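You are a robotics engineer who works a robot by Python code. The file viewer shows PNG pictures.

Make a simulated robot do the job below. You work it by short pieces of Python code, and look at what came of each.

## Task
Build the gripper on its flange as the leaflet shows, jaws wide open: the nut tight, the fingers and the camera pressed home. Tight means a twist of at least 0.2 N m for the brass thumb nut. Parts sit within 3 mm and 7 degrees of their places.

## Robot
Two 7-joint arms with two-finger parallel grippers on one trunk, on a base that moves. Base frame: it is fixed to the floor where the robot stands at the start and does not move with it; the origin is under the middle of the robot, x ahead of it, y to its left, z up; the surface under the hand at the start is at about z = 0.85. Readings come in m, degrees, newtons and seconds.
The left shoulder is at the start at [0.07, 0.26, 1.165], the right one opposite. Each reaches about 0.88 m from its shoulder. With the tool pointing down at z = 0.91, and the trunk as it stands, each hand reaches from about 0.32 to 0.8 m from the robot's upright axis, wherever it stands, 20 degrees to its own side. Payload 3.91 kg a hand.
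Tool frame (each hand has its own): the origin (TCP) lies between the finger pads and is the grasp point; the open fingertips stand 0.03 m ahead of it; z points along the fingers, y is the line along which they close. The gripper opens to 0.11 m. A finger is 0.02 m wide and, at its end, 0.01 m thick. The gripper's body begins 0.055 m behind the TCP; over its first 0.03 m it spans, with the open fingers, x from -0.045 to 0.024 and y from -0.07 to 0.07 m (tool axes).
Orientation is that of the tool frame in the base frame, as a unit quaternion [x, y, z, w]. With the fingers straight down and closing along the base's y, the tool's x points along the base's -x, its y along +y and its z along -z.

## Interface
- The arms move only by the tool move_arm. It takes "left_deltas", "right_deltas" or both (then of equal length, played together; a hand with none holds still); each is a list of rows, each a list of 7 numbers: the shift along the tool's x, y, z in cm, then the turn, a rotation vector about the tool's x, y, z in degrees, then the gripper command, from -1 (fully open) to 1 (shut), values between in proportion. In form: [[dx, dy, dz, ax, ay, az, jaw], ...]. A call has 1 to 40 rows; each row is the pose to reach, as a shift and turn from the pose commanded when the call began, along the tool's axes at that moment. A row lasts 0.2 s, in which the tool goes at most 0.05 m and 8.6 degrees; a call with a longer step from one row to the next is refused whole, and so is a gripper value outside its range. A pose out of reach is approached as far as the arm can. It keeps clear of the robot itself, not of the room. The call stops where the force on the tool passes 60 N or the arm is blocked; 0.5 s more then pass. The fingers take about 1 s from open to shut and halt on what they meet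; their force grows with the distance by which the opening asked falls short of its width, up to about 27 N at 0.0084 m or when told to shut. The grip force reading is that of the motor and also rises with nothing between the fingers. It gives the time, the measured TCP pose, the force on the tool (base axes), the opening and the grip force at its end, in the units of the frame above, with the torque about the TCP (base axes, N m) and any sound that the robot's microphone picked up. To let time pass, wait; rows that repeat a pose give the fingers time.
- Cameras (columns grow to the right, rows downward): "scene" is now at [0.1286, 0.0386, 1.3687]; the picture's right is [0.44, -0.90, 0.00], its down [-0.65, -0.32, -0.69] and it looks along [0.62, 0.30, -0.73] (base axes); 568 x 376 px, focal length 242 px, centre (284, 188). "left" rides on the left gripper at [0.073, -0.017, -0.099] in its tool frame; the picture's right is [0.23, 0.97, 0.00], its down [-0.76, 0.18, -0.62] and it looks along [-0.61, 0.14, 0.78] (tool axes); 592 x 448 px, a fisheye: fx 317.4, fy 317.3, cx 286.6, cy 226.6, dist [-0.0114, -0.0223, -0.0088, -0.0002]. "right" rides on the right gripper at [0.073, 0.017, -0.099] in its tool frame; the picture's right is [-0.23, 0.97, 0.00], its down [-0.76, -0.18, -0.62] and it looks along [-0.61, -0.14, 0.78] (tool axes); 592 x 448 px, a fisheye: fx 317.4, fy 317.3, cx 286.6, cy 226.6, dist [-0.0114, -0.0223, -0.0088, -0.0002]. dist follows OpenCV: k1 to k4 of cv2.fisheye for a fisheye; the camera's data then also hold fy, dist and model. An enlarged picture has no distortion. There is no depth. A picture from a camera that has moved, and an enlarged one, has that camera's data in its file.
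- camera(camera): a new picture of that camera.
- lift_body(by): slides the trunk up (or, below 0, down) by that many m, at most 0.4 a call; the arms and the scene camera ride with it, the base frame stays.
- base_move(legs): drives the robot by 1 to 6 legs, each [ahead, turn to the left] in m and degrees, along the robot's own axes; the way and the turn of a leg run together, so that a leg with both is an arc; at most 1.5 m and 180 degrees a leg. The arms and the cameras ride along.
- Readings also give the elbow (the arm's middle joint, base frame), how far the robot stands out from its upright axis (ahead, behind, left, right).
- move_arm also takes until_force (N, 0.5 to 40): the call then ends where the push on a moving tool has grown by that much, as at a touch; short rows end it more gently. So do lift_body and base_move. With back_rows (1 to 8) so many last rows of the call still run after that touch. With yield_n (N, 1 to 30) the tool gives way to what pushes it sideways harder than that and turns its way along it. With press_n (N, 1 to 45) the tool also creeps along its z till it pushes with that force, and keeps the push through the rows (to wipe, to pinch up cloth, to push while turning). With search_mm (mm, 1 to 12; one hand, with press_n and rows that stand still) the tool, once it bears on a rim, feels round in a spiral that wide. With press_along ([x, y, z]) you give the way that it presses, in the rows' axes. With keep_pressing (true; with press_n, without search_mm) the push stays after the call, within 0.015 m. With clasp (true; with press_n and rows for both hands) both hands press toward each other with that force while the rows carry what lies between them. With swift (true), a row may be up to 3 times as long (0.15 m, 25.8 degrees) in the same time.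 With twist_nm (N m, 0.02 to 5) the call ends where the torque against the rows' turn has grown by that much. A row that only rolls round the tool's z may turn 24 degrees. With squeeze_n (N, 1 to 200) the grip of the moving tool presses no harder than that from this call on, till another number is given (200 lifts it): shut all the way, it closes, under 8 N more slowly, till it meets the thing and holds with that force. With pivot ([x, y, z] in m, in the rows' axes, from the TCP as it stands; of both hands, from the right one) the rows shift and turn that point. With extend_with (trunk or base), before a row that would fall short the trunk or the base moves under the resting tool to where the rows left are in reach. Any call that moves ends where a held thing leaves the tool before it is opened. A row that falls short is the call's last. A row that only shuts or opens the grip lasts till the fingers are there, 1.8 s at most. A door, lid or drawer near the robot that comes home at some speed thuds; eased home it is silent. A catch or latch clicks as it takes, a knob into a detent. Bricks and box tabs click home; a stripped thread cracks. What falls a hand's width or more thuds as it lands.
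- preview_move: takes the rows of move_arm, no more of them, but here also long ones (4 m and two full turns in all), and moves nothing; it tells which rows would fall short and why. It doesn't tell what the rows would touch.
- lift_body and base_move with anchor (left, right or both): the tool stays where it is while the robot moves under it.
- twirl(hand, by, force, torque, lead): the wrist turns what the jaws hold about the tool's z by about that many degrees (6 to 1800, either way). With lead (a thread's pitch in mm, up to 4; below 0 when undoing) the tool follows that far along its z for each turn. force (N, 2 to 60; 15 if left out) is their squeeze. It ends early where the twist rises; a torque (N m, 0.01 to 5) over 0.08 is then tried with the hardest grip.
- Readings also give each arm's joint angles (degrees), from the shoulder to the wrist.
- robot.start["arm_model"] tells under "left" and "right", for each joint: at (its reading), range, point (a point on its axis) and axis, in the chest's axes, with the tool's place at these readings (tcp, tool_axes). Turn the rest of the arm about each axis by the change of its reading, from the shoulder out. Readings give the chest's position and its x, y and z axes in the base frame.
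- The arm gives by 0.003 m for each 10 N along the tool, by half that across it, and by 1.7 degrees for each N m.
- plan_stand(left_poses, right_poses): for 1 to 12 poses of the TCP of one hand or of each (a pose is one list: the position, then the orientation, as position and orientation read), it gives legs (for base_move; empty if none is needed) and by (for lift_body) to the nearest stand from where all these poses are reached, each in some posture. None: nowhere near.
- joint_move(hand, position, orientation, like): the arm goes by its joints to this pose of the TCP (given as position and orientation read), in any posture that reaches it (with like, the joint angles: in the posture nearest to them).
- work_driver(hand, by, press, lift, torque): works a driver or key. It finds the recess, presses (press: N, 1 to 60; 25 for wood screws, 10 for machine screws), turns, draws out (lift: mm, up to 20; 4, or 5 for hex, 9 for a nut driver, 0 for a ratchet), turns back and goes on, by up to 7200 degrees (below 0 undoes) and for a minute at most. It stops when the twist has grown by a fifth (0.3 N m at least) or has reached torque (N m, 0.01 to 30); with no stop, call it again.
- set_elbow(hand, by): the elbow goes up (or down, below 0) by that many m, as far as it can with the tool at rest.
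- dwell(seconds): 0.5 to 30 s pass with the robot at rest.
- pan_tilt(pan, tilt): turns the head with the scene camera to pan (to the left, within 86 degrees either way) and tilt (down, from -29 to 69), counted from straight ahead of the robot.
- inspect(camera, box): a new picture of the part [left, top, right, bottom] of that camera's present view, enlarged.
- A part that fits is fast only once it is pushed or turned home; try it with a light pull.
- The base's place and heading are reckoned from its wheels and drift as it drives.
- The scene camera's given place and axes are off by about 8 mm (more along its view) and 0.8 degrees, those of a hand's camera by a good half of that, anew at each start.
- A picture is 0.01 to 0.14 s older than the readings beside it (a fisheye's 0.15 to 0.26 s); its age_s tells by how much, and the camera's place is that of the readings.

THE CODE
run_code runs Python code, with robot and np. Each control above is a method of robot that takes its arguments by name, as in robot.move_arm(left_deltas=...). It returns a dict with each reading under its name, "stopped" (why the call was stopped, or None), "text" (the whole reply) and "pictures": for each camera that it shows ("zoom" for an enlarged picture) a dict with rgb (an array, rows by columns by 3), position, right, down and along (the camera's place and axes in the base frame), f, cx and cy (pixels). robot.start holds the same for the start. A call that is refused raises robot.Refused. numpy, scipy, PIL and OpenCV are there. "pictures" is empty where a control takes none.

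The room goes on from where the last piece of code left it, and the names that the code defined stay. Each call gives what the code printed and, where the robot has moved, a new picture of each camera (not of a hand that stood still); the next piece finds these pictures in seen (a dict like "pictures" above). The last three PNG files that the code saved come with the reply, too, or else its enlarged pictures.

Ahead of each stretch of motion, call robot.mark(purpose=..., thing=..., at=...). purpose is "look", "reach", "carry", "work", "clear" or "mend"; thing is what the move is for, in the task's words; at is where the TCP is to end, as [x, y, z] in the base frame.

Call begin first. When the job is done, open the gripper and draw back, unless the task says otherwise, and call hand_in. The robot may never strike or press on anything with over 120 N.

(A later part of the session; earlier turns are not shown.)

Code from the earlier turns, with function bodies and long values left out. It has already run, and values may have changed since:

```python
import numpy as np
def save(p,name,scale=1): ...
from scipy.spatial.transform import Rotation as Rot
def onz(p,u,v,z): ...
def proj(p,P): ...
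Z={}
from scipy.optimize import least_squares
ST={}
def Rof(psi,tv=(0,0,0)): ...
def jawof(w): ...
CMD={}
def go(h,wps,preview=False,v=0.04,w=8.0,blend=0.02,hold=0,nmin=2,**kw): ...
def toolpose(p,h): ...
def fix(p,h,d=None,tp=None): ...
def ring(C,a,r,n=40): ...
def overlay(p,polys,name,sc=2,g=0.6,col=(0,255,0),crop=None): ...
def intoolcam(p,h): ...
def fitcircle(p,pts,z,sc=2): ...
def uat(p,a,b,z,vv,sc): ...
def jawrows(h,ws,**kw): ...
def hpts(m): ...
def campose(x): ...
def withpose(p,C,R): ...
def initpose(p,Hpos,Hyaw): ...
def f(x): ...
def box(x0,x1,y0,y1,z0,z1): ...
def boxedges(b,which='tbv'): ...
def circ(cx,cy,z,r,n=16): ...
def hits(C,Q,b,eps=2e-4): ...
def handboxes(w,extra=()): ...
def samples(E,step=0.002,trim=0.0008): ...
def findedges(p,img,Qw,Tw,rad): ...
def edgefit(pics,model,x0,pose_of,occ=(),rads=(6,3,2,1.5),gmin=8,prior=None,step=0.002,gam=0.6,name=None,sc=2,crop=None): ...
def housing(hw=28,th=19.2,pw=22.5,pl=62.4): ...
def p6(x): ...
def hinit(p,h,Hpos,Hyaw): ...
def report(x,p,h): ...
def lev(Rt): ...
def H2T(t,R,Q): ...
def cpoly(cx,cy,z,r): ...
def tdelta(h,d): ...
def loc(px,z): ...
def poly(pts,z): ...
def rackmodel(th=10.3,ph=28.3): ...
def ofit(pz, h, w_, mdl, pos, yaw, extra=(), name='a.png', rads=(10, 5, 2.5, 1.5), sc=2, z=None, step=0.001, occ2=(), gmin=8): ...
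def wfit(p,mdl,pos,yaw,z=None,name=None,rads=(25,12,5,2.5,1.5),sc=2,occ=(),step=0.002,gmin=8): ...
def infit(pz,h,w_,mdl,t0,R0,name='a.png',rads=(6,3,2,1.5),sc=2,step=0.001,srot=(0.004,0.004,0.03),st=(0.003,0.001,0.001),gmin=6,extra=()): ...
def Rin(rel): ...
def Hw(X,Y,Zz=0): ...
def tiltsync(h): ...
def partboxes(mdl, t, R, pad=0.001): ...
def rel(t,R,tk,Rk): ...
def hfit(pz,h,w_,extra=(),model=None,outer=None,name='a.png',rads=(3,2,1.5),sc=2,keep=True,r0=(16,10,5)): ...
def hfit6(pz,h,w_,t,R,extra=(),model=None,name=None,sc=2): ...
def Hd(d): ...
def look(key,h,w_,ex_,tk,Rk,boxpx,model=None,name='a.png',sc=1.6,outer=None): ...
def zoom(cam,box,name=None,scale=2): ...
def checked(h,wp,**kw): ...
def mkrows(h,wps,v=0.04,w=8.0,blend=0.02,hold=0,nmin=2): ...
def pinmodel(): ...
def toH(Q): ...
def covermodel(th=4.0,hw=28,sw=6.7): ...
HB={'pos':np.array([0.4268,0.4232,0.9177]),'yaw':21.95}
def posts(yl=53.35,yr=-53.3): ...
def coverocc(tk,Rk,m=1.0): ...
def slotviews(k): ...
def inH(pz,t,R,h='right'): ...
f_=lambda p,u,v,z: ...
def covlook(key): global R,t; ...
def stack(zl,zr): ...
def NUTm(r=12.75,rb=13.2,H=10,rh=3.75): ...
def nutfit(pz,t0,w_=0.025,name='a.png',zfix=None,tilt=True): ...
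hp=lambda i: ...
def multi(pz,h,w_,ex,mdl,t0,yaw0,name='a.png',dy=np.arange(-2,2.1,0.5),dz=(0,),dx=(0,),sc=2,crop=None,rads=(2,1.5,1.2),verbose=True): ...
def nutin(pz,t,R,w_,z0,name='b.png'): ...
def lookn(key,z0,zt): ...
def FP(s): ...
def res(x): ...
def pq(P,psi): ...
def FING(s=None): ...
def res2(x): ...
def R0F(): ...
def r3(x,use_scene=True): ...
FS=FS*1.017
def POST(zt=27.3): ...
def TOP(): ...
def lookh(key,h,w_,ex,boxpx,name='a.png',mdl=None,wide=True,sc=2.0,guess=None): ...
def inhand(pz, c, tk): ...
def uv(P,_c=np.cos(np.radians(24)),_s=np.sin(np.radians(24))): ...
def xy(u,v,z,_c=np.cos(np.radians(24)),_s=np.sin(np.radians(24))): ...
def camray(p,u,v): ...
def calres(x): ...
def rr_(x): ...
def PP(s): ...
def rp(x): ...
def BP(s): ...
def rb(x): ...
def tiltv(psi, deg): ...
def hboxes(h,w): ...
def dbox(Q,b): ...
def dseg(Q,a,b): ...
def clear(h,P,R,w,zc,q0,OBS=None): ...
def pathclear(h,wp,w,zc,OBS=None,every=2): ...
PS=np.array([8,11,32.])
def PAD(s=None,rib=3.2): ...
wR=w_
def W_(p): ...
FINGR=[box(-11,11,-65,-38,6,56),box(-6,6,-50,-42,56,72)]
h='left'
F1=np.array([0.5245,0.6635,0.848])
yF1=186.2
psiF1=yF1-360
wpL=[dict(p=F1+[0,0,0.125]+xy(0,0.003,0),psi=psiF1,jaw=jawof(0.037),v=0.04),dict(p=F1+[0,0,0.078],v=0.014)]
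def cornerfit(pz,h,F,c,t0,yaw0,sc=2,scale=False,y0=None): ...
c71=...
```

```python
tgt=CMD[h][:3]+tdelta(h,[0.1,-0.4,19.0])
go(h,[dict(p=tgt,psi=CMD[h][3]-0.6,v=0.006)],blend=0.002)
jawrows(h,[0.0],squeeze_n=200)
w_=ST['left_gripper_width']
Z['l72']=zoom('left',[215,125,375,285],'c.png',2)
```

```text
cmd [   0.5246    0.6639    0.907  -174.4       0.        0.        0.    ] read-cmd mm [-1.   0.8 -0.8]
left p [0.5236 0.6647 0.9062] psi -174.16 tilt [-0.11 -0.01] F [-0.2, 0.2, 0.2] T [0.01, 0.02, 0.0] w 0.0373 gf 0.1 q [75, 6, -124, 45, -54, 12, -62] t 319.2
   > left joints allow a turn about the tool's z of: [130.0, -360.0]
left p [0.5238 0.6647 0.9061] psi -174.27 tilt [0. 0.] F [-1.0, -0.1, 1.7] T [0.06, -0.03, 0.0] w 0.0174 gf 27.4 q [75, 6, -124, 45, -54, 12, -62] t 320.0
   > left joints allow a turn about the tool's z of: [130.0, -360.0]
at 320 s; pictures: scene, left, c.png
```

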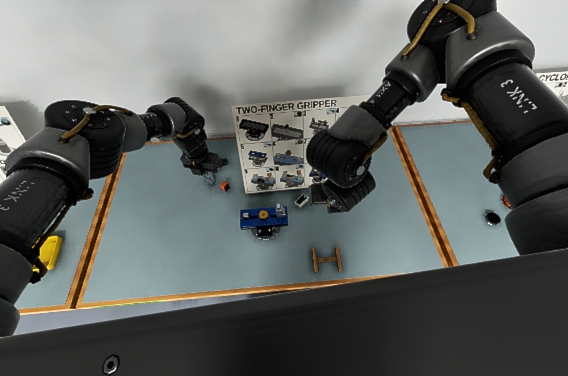

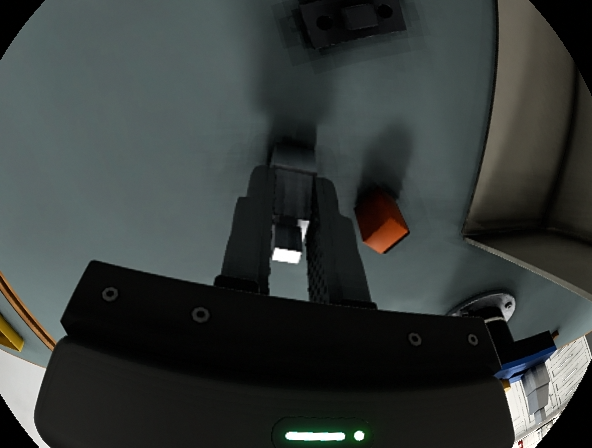

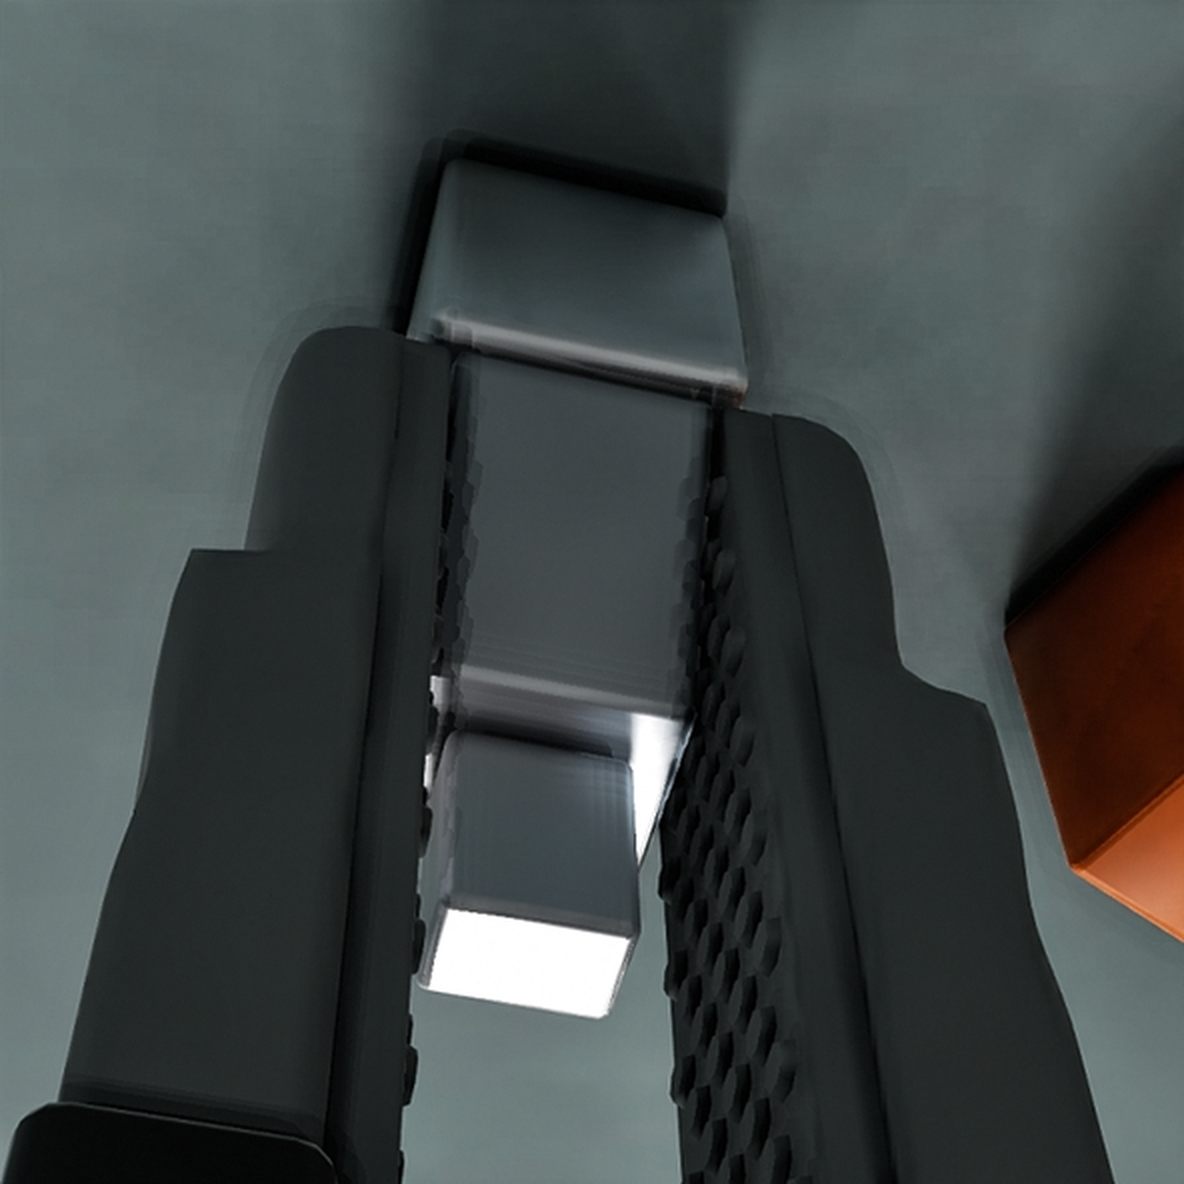

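```python
c72=dict(Bmm=(446,156),Bmp=(724,215),Tmm=(436,314),Tmp=(749,387),Ump=(712,405),Vmp=(697,715),Pmm=(441,896),Pmp=(643,927),Ppp=(608,1021),Ppm=(416,986))
t1,R1,yw=cornerfit(Z['l72'],h,FP(FS),c72,[0,0,57],186)
t1b,R1b,yw=cornerfit(Z['l72'],h,FP(FS),c72,[0,0,57],186,scale=True,y0=0)
RF1=np.diag([-1.,1,-1])
overlay(intoolcam(Z['l72'],h),[H2T(t1,R1,e) for e in FING()[0]],'a.png',sc=1.5,g=0.45)
psiP=HB['yaw']-90.2
tgt=Hw(0.1,53.0,27.3+8)-Rof(psiP)@t1
p0=CMD[h][:3].copy()
wp=[dict(p=p0+[0,0,0.045],v=0.02),dict(p=np.r_[p0[:2]*0.75+tgt[:2]*0.25,1.015],psi=-155,v=0.04),dict(p=np.r_[tgt[:2],1.04],psi=psiP,v=0.04),dict(p=tgt,v=0.01)]
pathclear(h,wp,0.018,ST['chest position'][2])
```

```text
in tool [ -0.858  -0.058  57.507 185.747   1.   ] rms 3.37 base [0.5237 0.665  0.8475] psi -174.27
in tool [ -1.09   -0.     57.96  185.747   1.003] rms 3.29 base [0.5234 0.665  0.847 ] psi -174.27
20 rows; every row is in reach
[0.749 0.393 0.917] -174 rail 58 [76, 7, -122, 49, -55, 10, -61] 0.0
[0.744 0.39  0.957] -172 rail 59 [80, 11, -119, 59, -59, 7, -55] 0.0
[0.709 0.366 1.005] -157 fing 73 [83, 15, -109, 75, -68, -1, -32] 0.0
[0.682 0.347 1.019] -142 fing 77 [82, 16, -104, 82, -73, -6, -11] 0.0
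[0.657 0.33  1.023] -126 fing 87 [80, 16, -101, 88, -76, -9, 10] 0.0
[0.632 0.313 1.028] -111 fing 102 [79, 15, -98, 93, -80, -11, 32] 0.0
[0.607 0.296 1.032] -95 fing 122 [78, 14, -96, 98, -83, -13, 54] 0.0
[0.582 0.279 1.037] -80 fing 145 [78, 11, -96, 102, -84, -14, 76] 0.0
[0.564 0.267 1.034] -68 fing 160 [77, 10, -97, 105, -84, -14, 91] 0.0
[0.564 0.267 1.016] -68 fing 151 [75, 9, -98, 103, -83, -16, 90] 0.0
at 320 s; pictures: scene, a.png
```

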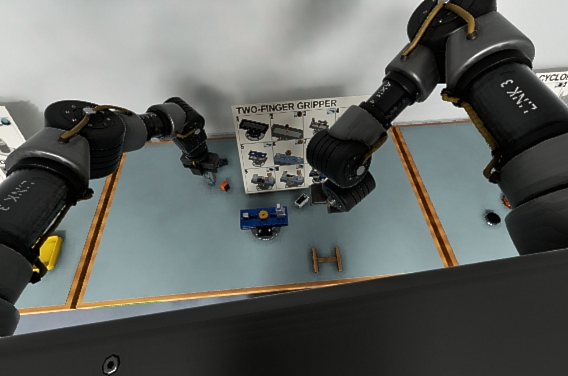

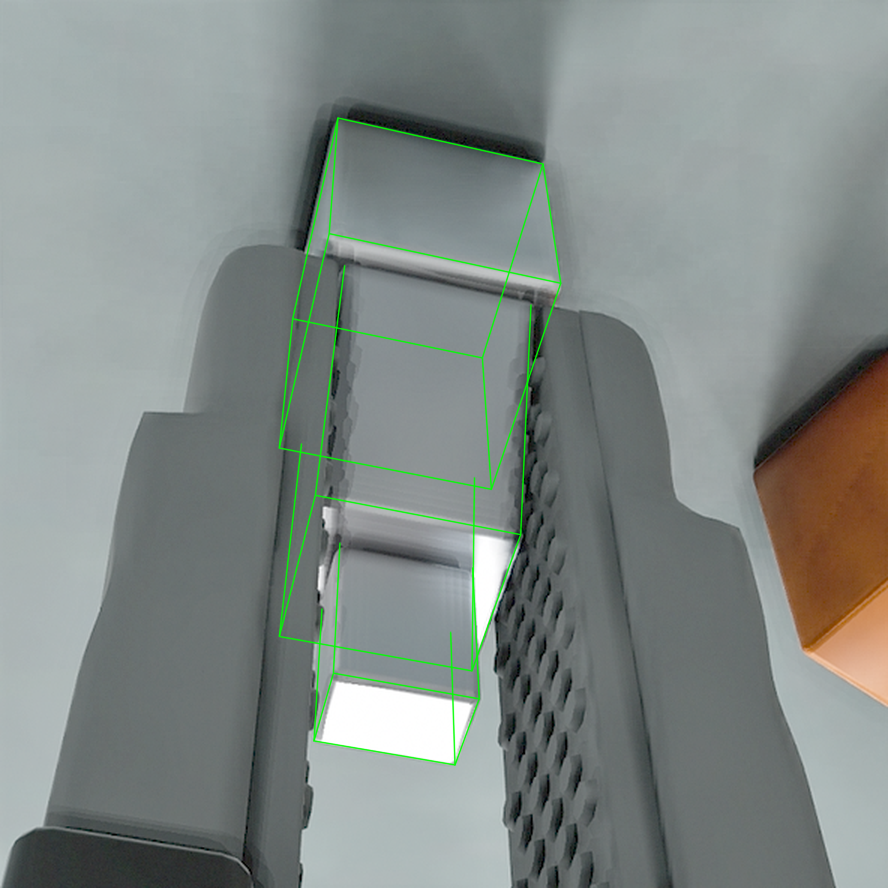

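```python
t1=np.array([-0.00095,0,0.0577])
robot.mark(purpose='carry',thing='finger',at=(Hw(0.1,53,6.8)-Rof(psiP)@t1).tolist())
checked(h,wp,hold=1)
FB1=partboxes(FING(),t1,RF1)
t,R=lookh('l73',h,w_,FB1,[190,60,400,270]);rel(t,R,t1,RF1);save(Z['l73'],'c.png',2)
```

```text
cmd [  0.4068   0.4732   1.0105 -68.25     0.       0.       0.    ] read-cmd mm [ 0.6 -0.2 -0.2]
left p [0.4074 0.473  1.0103] psi -68.14 tilt [0. 0.] F [0.3, 0.1, -0.3] T [-0.01, 0.02, 0.0] w 0.0174 gf 27.0 q [84, 8, -111, 104, -70, -11, 92] t 324.4
   > left joints allow a turn about the tool's z of: [270.0, -80.0]
best: tool in housing [ 2.16 54.95 92.93] housing [0.4255 0.4218 0.9155] yaw 21.71 e 0.43 n 128
part in housing mm [ 2.15 54.01 35.23] rpy [ -0.01   0.01 -89.72]
at 324 s; pictures: scene, left, a.png, c.png
```

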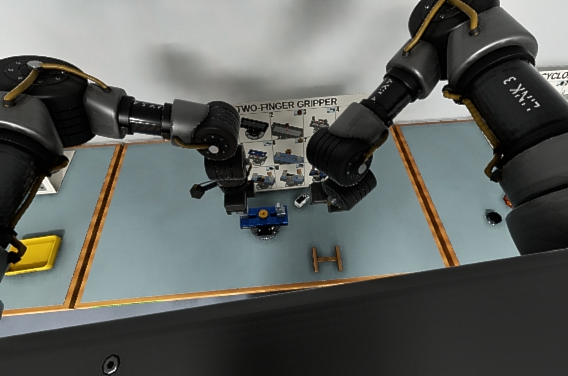

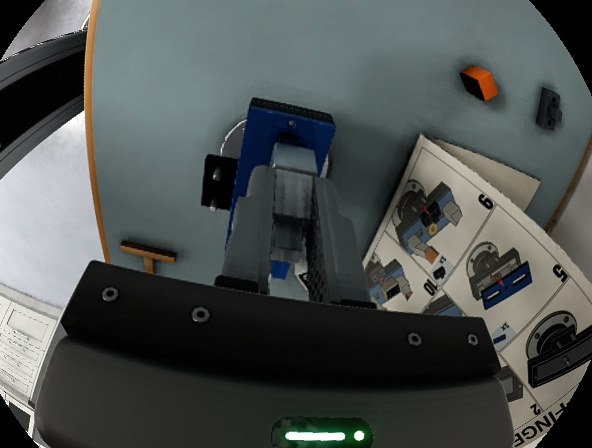

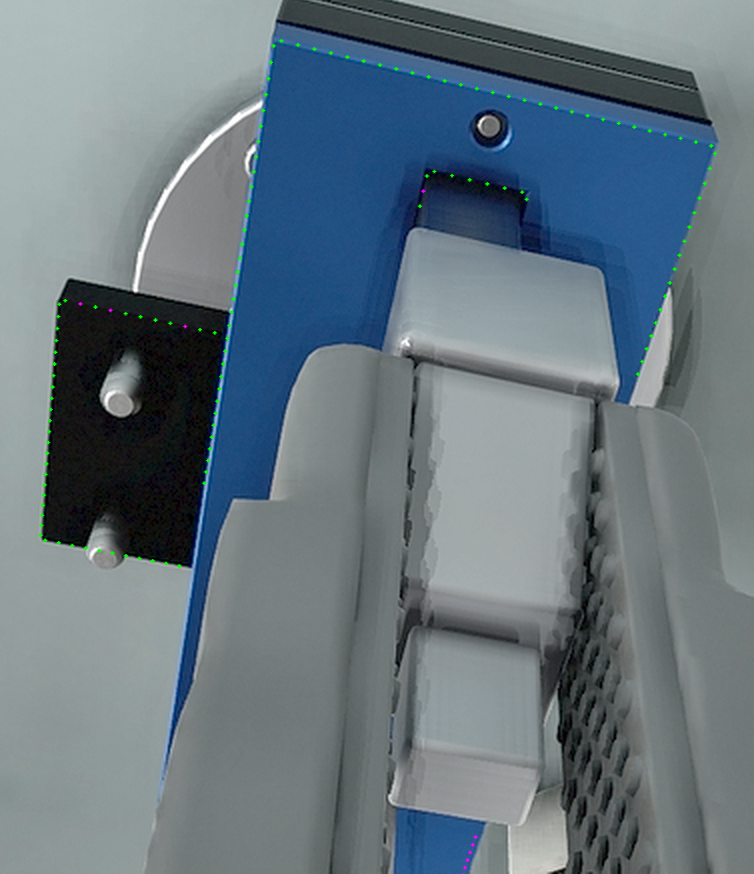

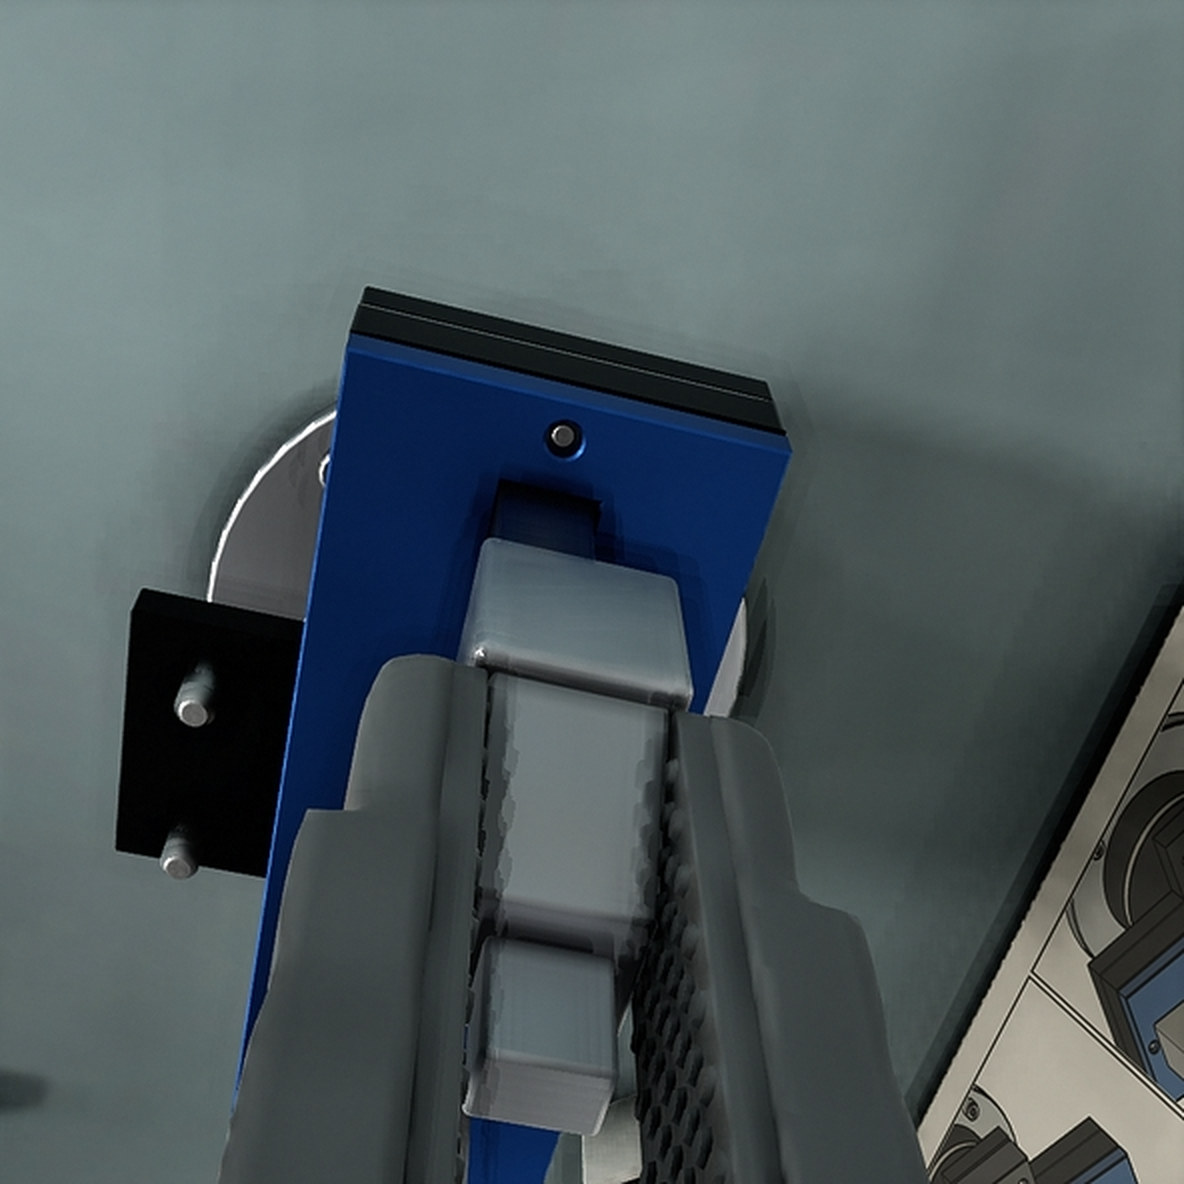

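```python
Z['l73b']=zoom('left',[255,108,325,178])
pH=inH(Z['l73b'],t,R,'left');tH=R.T@(t1-t);RH=R.T@RF1;Fw=FP(FS)
overlay(pH,boxedges(box(-6,6,46.3,60.3,-0.7,27.3),'tv')+boxedges(box(-6.55,6.55,19.9,60.6,4,5),'t')+[np.array([tH+RH@Fw[k] for k in ('Tmp','Bmp','Bmm','Tmm')])],'a.png',g=0.4,sc=1.6)
Z['r73']=zoom('right',[15,165,205,285],'b.png',2)
```

```text
at 324 s; pictures: a.png, b.png
```

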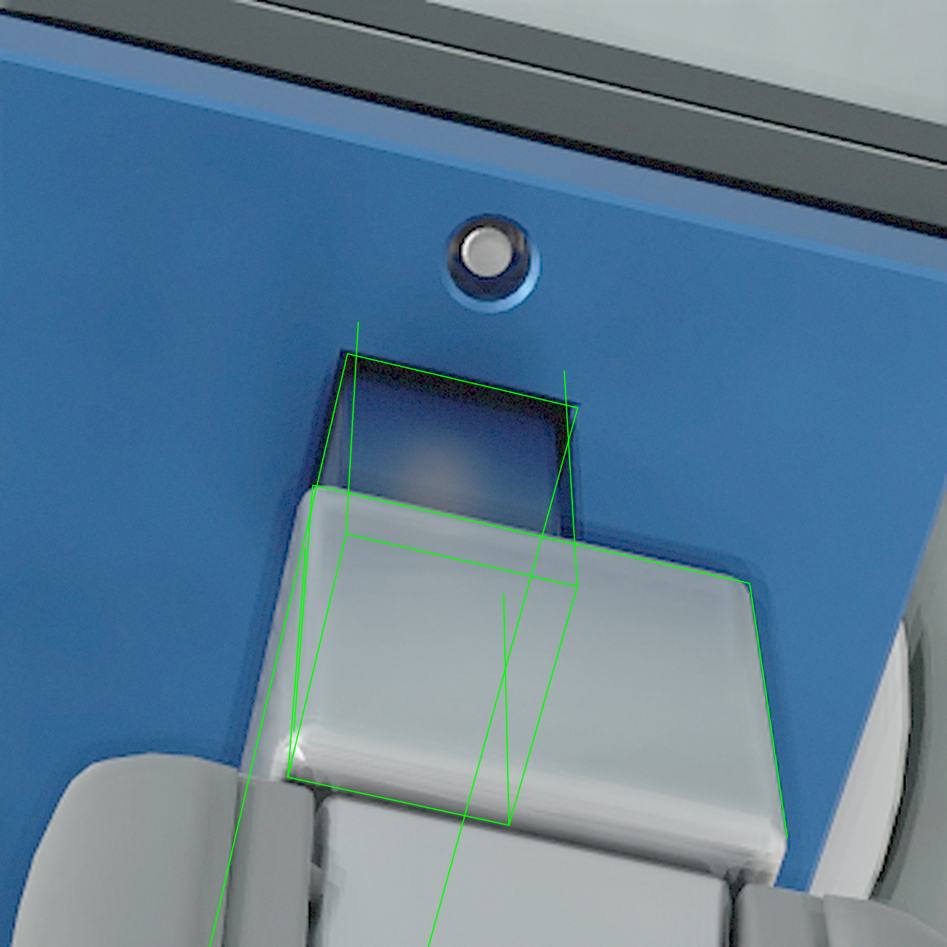

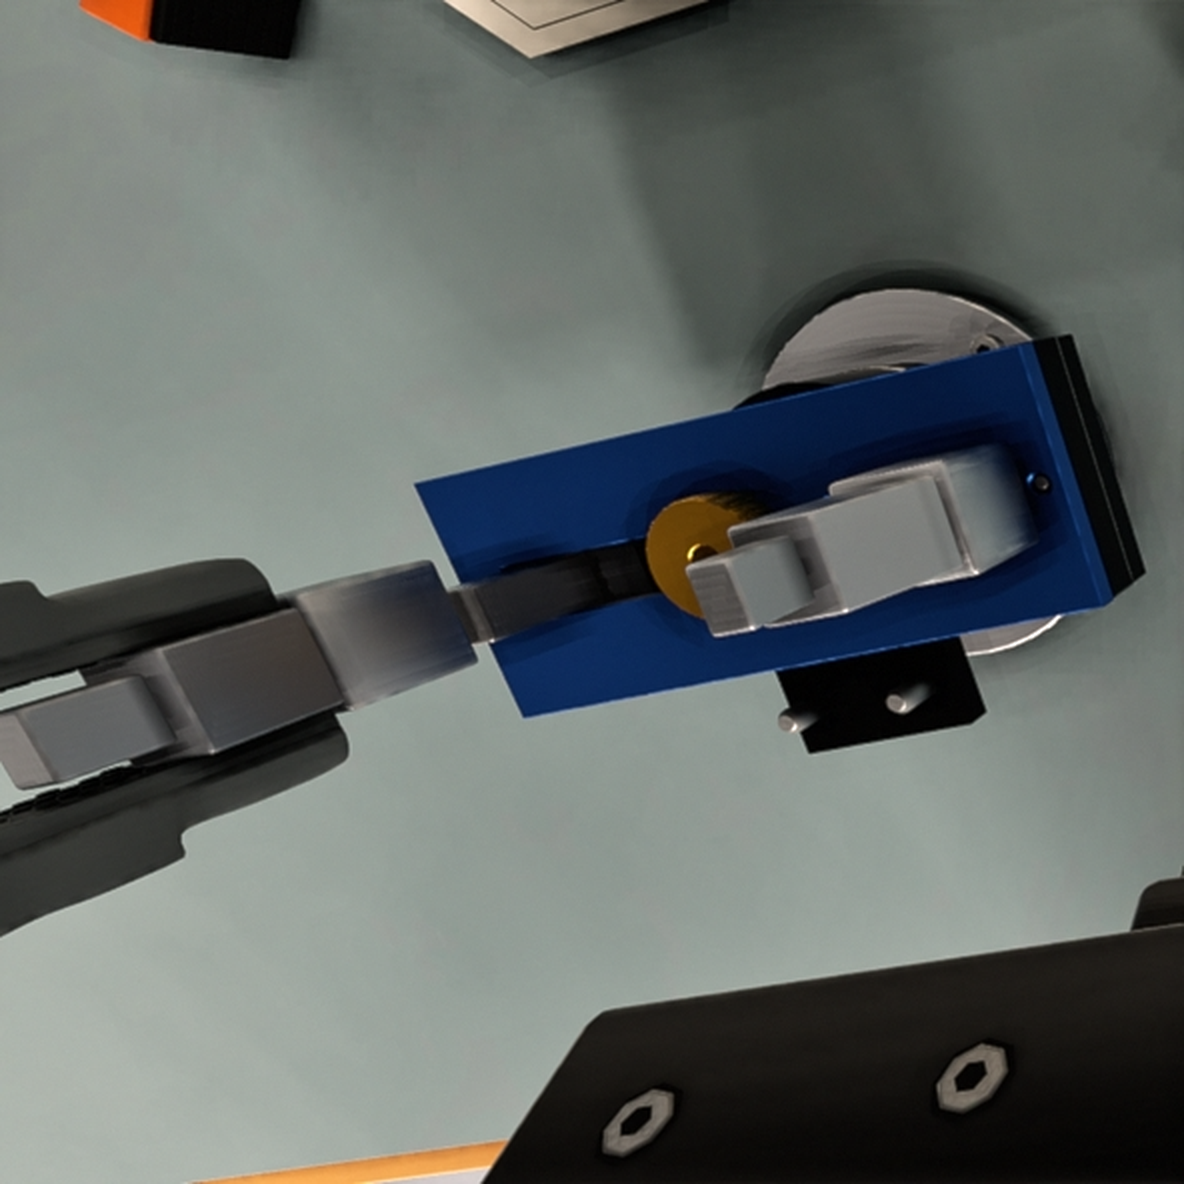

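```python
hL=(t.copy(),R.copy())
P_,Rt_=toolpose(Z['r73'],'right')
EXTRA=FINGR+[box(-11,13,42,66,35,60)]
tr_,Rr_=multi(Z['r73'],'right',wR,[],TOP(),Rt_.T@(HB['pos']-P_),21.7,name='b.png',sc=2,dz=(-3,0,3),dx=(-2,0,2),dy=(-4,-2,0,2,4),verbose=False,rads=(5,3,2,1.5))
EXTRA=FINGR
Z['r73b']=zoom('right',[42,205,92,255])
pR=inH(Z['r73b'],tr_,Rr_,'right')
overlay(pR,boxedges(box(-6,6,46.3,60.3,-0.7,27.3),'tv')+[np.array([tH+RH@Fw[k] for k in ('Bpp','Tpp','Tpm','Bpm','Bpp')])],'a.png',g=0.45,sc=2)
```

```text
best: tool in housing [ -10.26 -176.3   121.37] housing [0.4283 0.4227 0.9191] yaw 21.87 e 0.34 n 253
at 324 s; pictures: b.png, a.png
```

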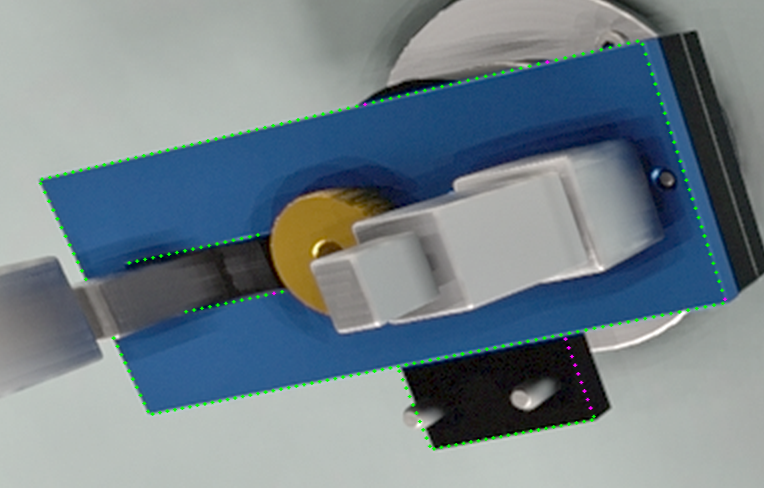

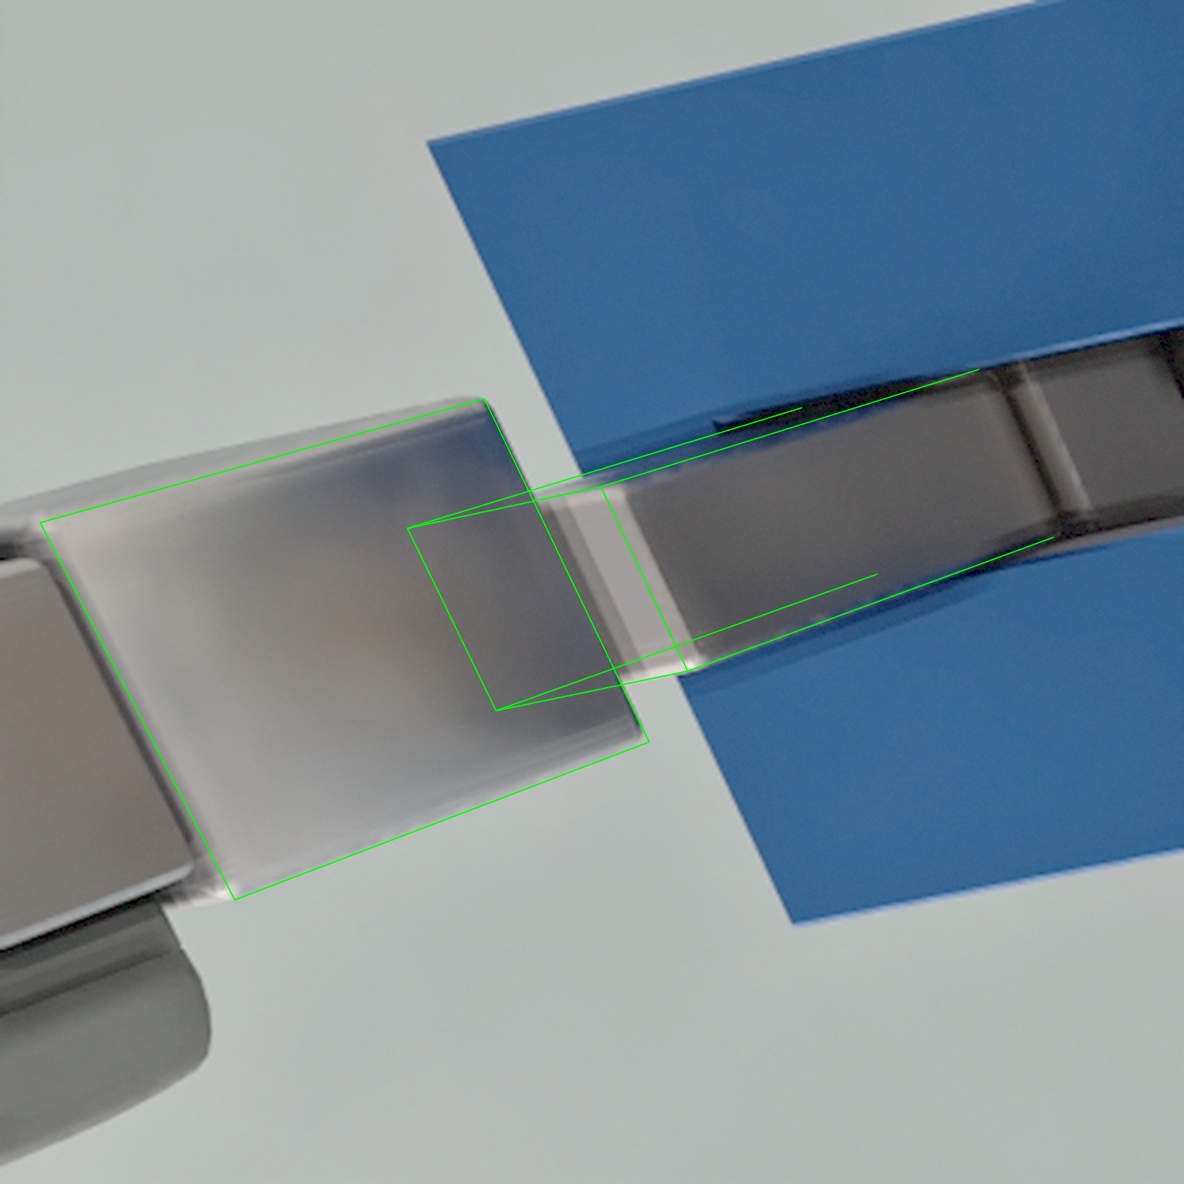

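```python
t,R=hL;p0=CMD[h][:3].copy()
robot.mark(purpose='work',thing='finger',at=(p0+Hd([-1.9,-1,-28.4])).tolist())
go(h,[dict(p=p0+Hd([-1.9,-1.0,-5]),v=0.003),dict(p=p0+Hd([-1.9,-1.0,-11]),v=0.0015),dict(p=p0+Hd([-1.9,-0.6,-22]),v=0.003),dict(p=p0+Hd([-1.9,-0.6,-35]),v=0.002)],blend=0.001,until_force=10)
CMD[h][4:7]=0
t,R=lookh('l74',h,w_,FB1,[190,60,400,270]);rel(t,R,t1,RF1)
```

```text
[synced] stopped: stopped in row 16 (left hand): the force on the tool changed by as much as was asked; the commanded pose now lies on the row's line, as far along as the tool got
left p [0.4061 0.4712 0.9831] psi -68.14 tilt [0. 0.] F [-0.3, -0.5, 1.6] T [0.02, -0.04, 0.0] w 0.0174 gf 27.1 q [81, 7, -112, 101, -69, -13, 90] t 328.1
   > left joints allow a turn about the tool's z of: [270.0, -80.0]
   > heard: snap
   > stopped in row 16 (left hand): the force on the tool changed by as much as was asked; the commanded pose now lies on the row's line, as far along as the tool got
best: tool in housing [-0.53 50.08 60.16] housing [0.4243 0.4263 0.9227] yaw 22.17 e 0.12 n 77
part in housing mm [-0.64 49.16  2.46] rpy [ -0.1    0.03 -90.21]
at 328 s; pictures: scene, left, a.png
```

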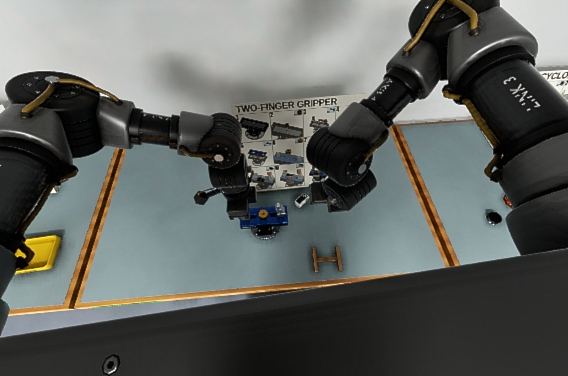

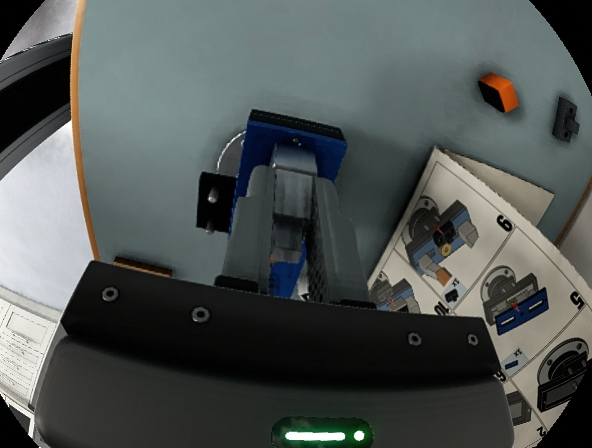

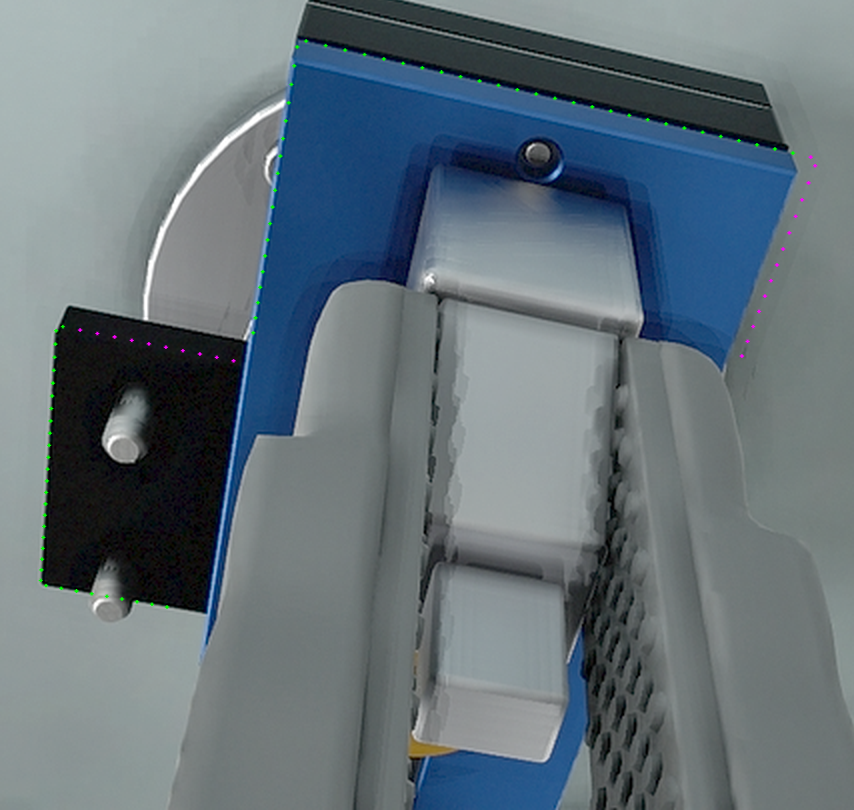

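```python
def lookg(key,h,w_,ex,boxpx,g,name='a.png',mdl=None,sc=2.0,yaw=21.7,d=(-1.2,0,1.2)):
    # g: guessed place of the TCP in the housing frame, mm
    if boxpx is not None: Z[key]=zoom(h,boxpx)
    P_,Rt_=toolpose(Z[key],h)
    return multi(Z[key],h,w_,ex,mdl or TOP(),-Rt_.T@Hd(g),yaw,name=name,sc=sc,dz=d,dx=d,dy=d,verbose=False,rads=(3,2,1.5,1.2))
t,R=lookg('l74',h,w_,FB1,None,[0,53.7,64.8]);rel(t,R,t1,RF1)
Z['r74']=zoom('right',[15,165,205,285])
EXTRA=FINGR+[box(-11,11,38,65,6,56)]
tr_,Rr_=lookg('r74','right',wR,[],None,[-10.3,-176.3,121.4],name=None)
pR=inH(Z['r74'],tr_,Rr_,'right')
def FW(side,Y=53.0,Zz=6.8,X=0): # finger edges in the housing frame
    Rz=Rot.from_euler('z',-90*side,degrees=True).as_matrix();return [e@Rz.T+np.array([X,side*Y,Zz])/1000 for e in FING()[0]]
overlay(pR,FW(1)+FW(-1),'b.png',g=0.5,sc=2,crop=(100,300,1184,800))
```

```text
best: tool in housing [ 0.01 53.34 63.76] housing [0.4249 0.423  0.9191] yaw 22.05 e 0.24 n 81
part in housing mm [-0.1  52.42  6.06] rpy [ -0.1    0.03 -90.1 ]
best: tool in housing [  -9.46 -176.6   121.21] housing [0.4279 0.4226 0.9192] yaw 21.68 e 0.31 n 227
at 328 s; pictures: a.png, b.png
```

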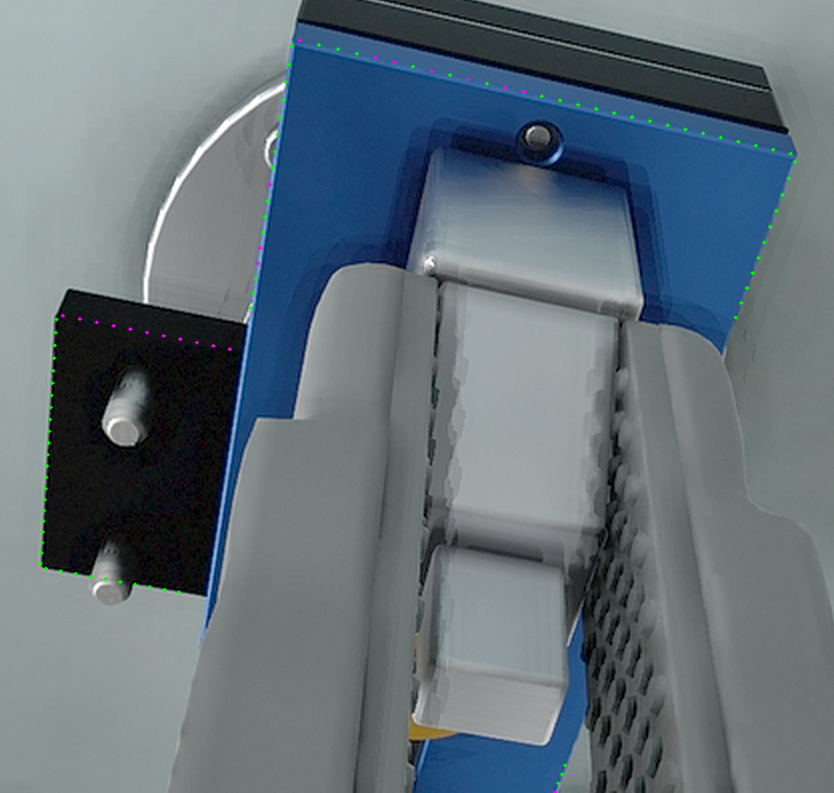

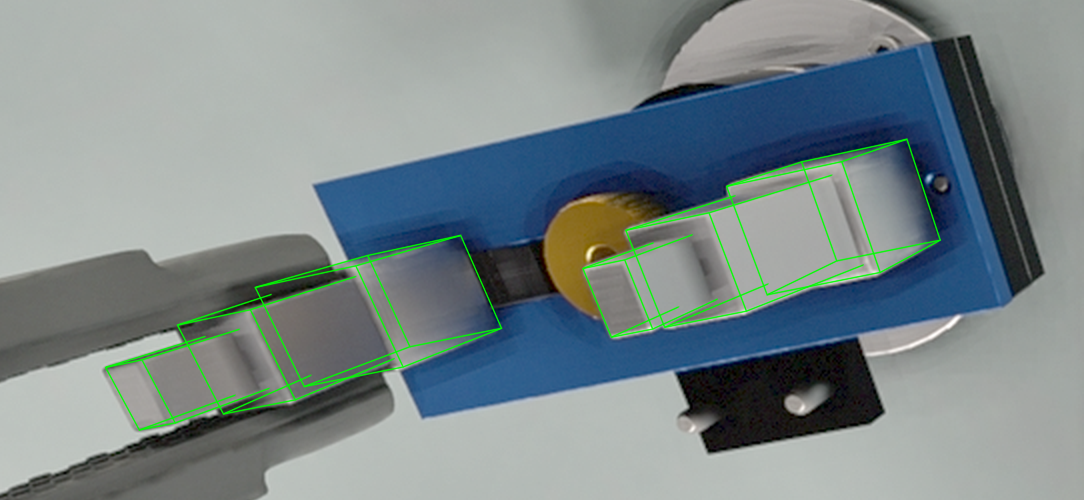

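```python
c70=dict(Tmm=(655,880),Tmp=(808,699),Tpp=(905,807),Tpm=(745,980),Bmm=(591,832),Bmp=(737,662))
P_,Rt_=toolpose(Z['l70'],'left')
tp_,Rp_,yP1=cornerfit(Z['l70'],'left',PP(PS),c70,Rt_.T@(np.array([0.516,0.605,0.848])-P_)*1000,-108,scale=False)
pw=fix(Z['l70'],'left');Q=np.array([onz(pw,a/2,b/2,0.880) for a,b in [c70[k] for k in('Tmm','Tmp','Tpp','Tpm')]]);print(Q.mean(0),np.linalg.norm(Q-np.roll(Q,1,0),axis=1)*1000)
P1=np.array([0.5162,0.6053,0.848]);zc=ST['chest position'][2]
for dg in (0,6,10):
    psi=-107.8;R_=Rof(psi,tiltv(psi,dg));G=P1+[0,0,0.018]-0.019*R_[:,2]
    for back in (0,0.025,0.05):
        print(dg,back,*clear('left',G-back*R_[:,2],R_,0.038,zc,[80,10,-120,60,-55,10,20]))
```

```text
in tool [  48.131   99.321  282.148 -107.969    1.   ] rms 2.12 base [0.5167 0.6022 0.8362] psi -173.02
[0.5173 0.6065 0.88  ] [15.426  21.0735 16.0549 21.4875]
0 0 {'fing': 36, 'rail': 13, 'hous': 16, 'bulge': 36, 'cam': 82, 'wrist': 45, 'j6': 55, 'j5': 91, 'fore': 101} [74, 3, -126, 53, -51, 7, 14] 0.0
0 0.025 {'fing': 36, 'rail': 15, 'hous': 25, 'bulge': 46, 'cam': 86, 'wrist': 55, 'j6': 65, 'j5': 102, 'fore': 112} [77, 5, -124, 59, -53, 6, 16] 0.0
0 0.05 {'fing': 36, 'rail': 23, 'hous': 35, 'bulge': 56, 'cam': 91, 'wrist': 65, 'j6': 75, 'j5': 113, 'fore': 123} [80, 7, -123, 63, -55, 5, 18] 0.0
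6 0 {'fing': 42, 'rail': 20, 'hous': 21, 'bulge': 38, 'cam': 89, 'wrist': 46, 'j6': 57, 'j5': 89, 'fore': 99} [74, 3, -126, 49, -50, 16, 11] 0.0
6 0.025 {'fing': 42, 'rail': 21, 'hous': 27, 'bulge': 48, 'cam': 93, 'wrist': 56, 'j6': 66, 'j5': 99, 'fore': 109} [77, 6, -124, 54, -52, 14, 12] 0.0
6 0.05 {'fing': 42, 'rail': 26, 'hous': 36, 'bulge': 57, 'cam': 98, 'wrist': 66, 'j6': 75, 'j5': 110, 'fore': 120} [79, 7, -122, 58, -54, 14, 13] 0.0
10 0 {'fing': 45, 'rail': 25, 'hous': 26, 'bulge': 40, 'cam': 94, 'wrist': 47, 'j6': 60, 'j5': 88, 'fore': 98} [73, 3, -127, 45, -49, 22, 9] 0.0
10 0.025 {'fing': 45, 'rail': 26, 'hous': 31, 'bulge': 49, 'cam': 98, 'wrist': 57, 'j6': 68, 'j5': 98, 'fore': 108} [76, 5, -125, 50, -51, 21, 10] 0.0
10 0.05 {'fing': 45, 'rail': 30, 'hous': 38, 'bulge': 58, 'cam': 103, 'wrist': 66, 'j6': 77, 'j5': 109, 'fore': 119} [79, 7, -123, 54, -53, 20, 10] 0.0
at 328 s; pictures: none, as the robot has not moved
```

```python
h='left';p0=CMD[h][:3].copy();yP1=-107.9;P1=np.array([0.5165,0.6060,0.848])
robot.mark(purpose='clear',thing='finger',at=(p0+[0,0,0.055]).tolist())
jawrows(h,[0.038])
robot.mark(purpose='reach',thing='pad',at=(P1+[0,0,0.037]).tolist())
wp=[dict(p=p0+[0,0,0.052],v=0.025),dict(p=np.r_[p0[:2]*0.7+P1[:2]*0.3,1.035],psi=-80,v=0.04),dict(p=P1+[0,0,0.11]+xy(0,0.004,0),psi=yP1,v=0.04),dict(p=P1+[0,0,0.072],v=0.013)]
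Y=go(h,wp,preview=True);q=np.array(ST[h+'_joint angles']);mins=[]
for y in Y:
    o_,q,e=clear(h,y[:3],Rof(y[3],y[4:7]),0.038,zc,q);mins.append(min(o_.values()))
print(mins);assert min(mins)>=12
checked(h,wp,hold=1)
Z['l75']=zoom('left',[215,105,375,265],'c.png',2)
```

```text
left p [0.4061 0.4713 0.9829] psi -68.14 tilt [0. 0.] F [0.8, 0.2, -0.5] T [0.02, -0.03, 0.01] w 0.0382 gf 0.0 q [81, 7, -112, 101, -69, -14, 90] t 328.9
   > left joints allow a turn about the tool's z of: [270.0, -80.0]
12 rows; every row is in reach
[133, 144, 144, 121, 93, 65, 43, 36, 31, 25, 20, 18]
cmd [   0.5165    0.606     0.92   -107.9       0.        0.        0.    ] read-cmd mm [-0.3 -1.3  0.1]
left p [0.5162 0.6047 0.9201] psi -107.82 tilt [-0.09 -0.07] F [-0.4, 0.9, 0.0] T [-0.02, 0.01, 0.01] w 0.0382 gf 0.1 q [80, 6, -126, 62, -52, 7, 18] t 331.7
   > left joints allow a turn about the tool's z of: [200.0, -360.0]
at 332 s; pictures: scene, left, c.png
```

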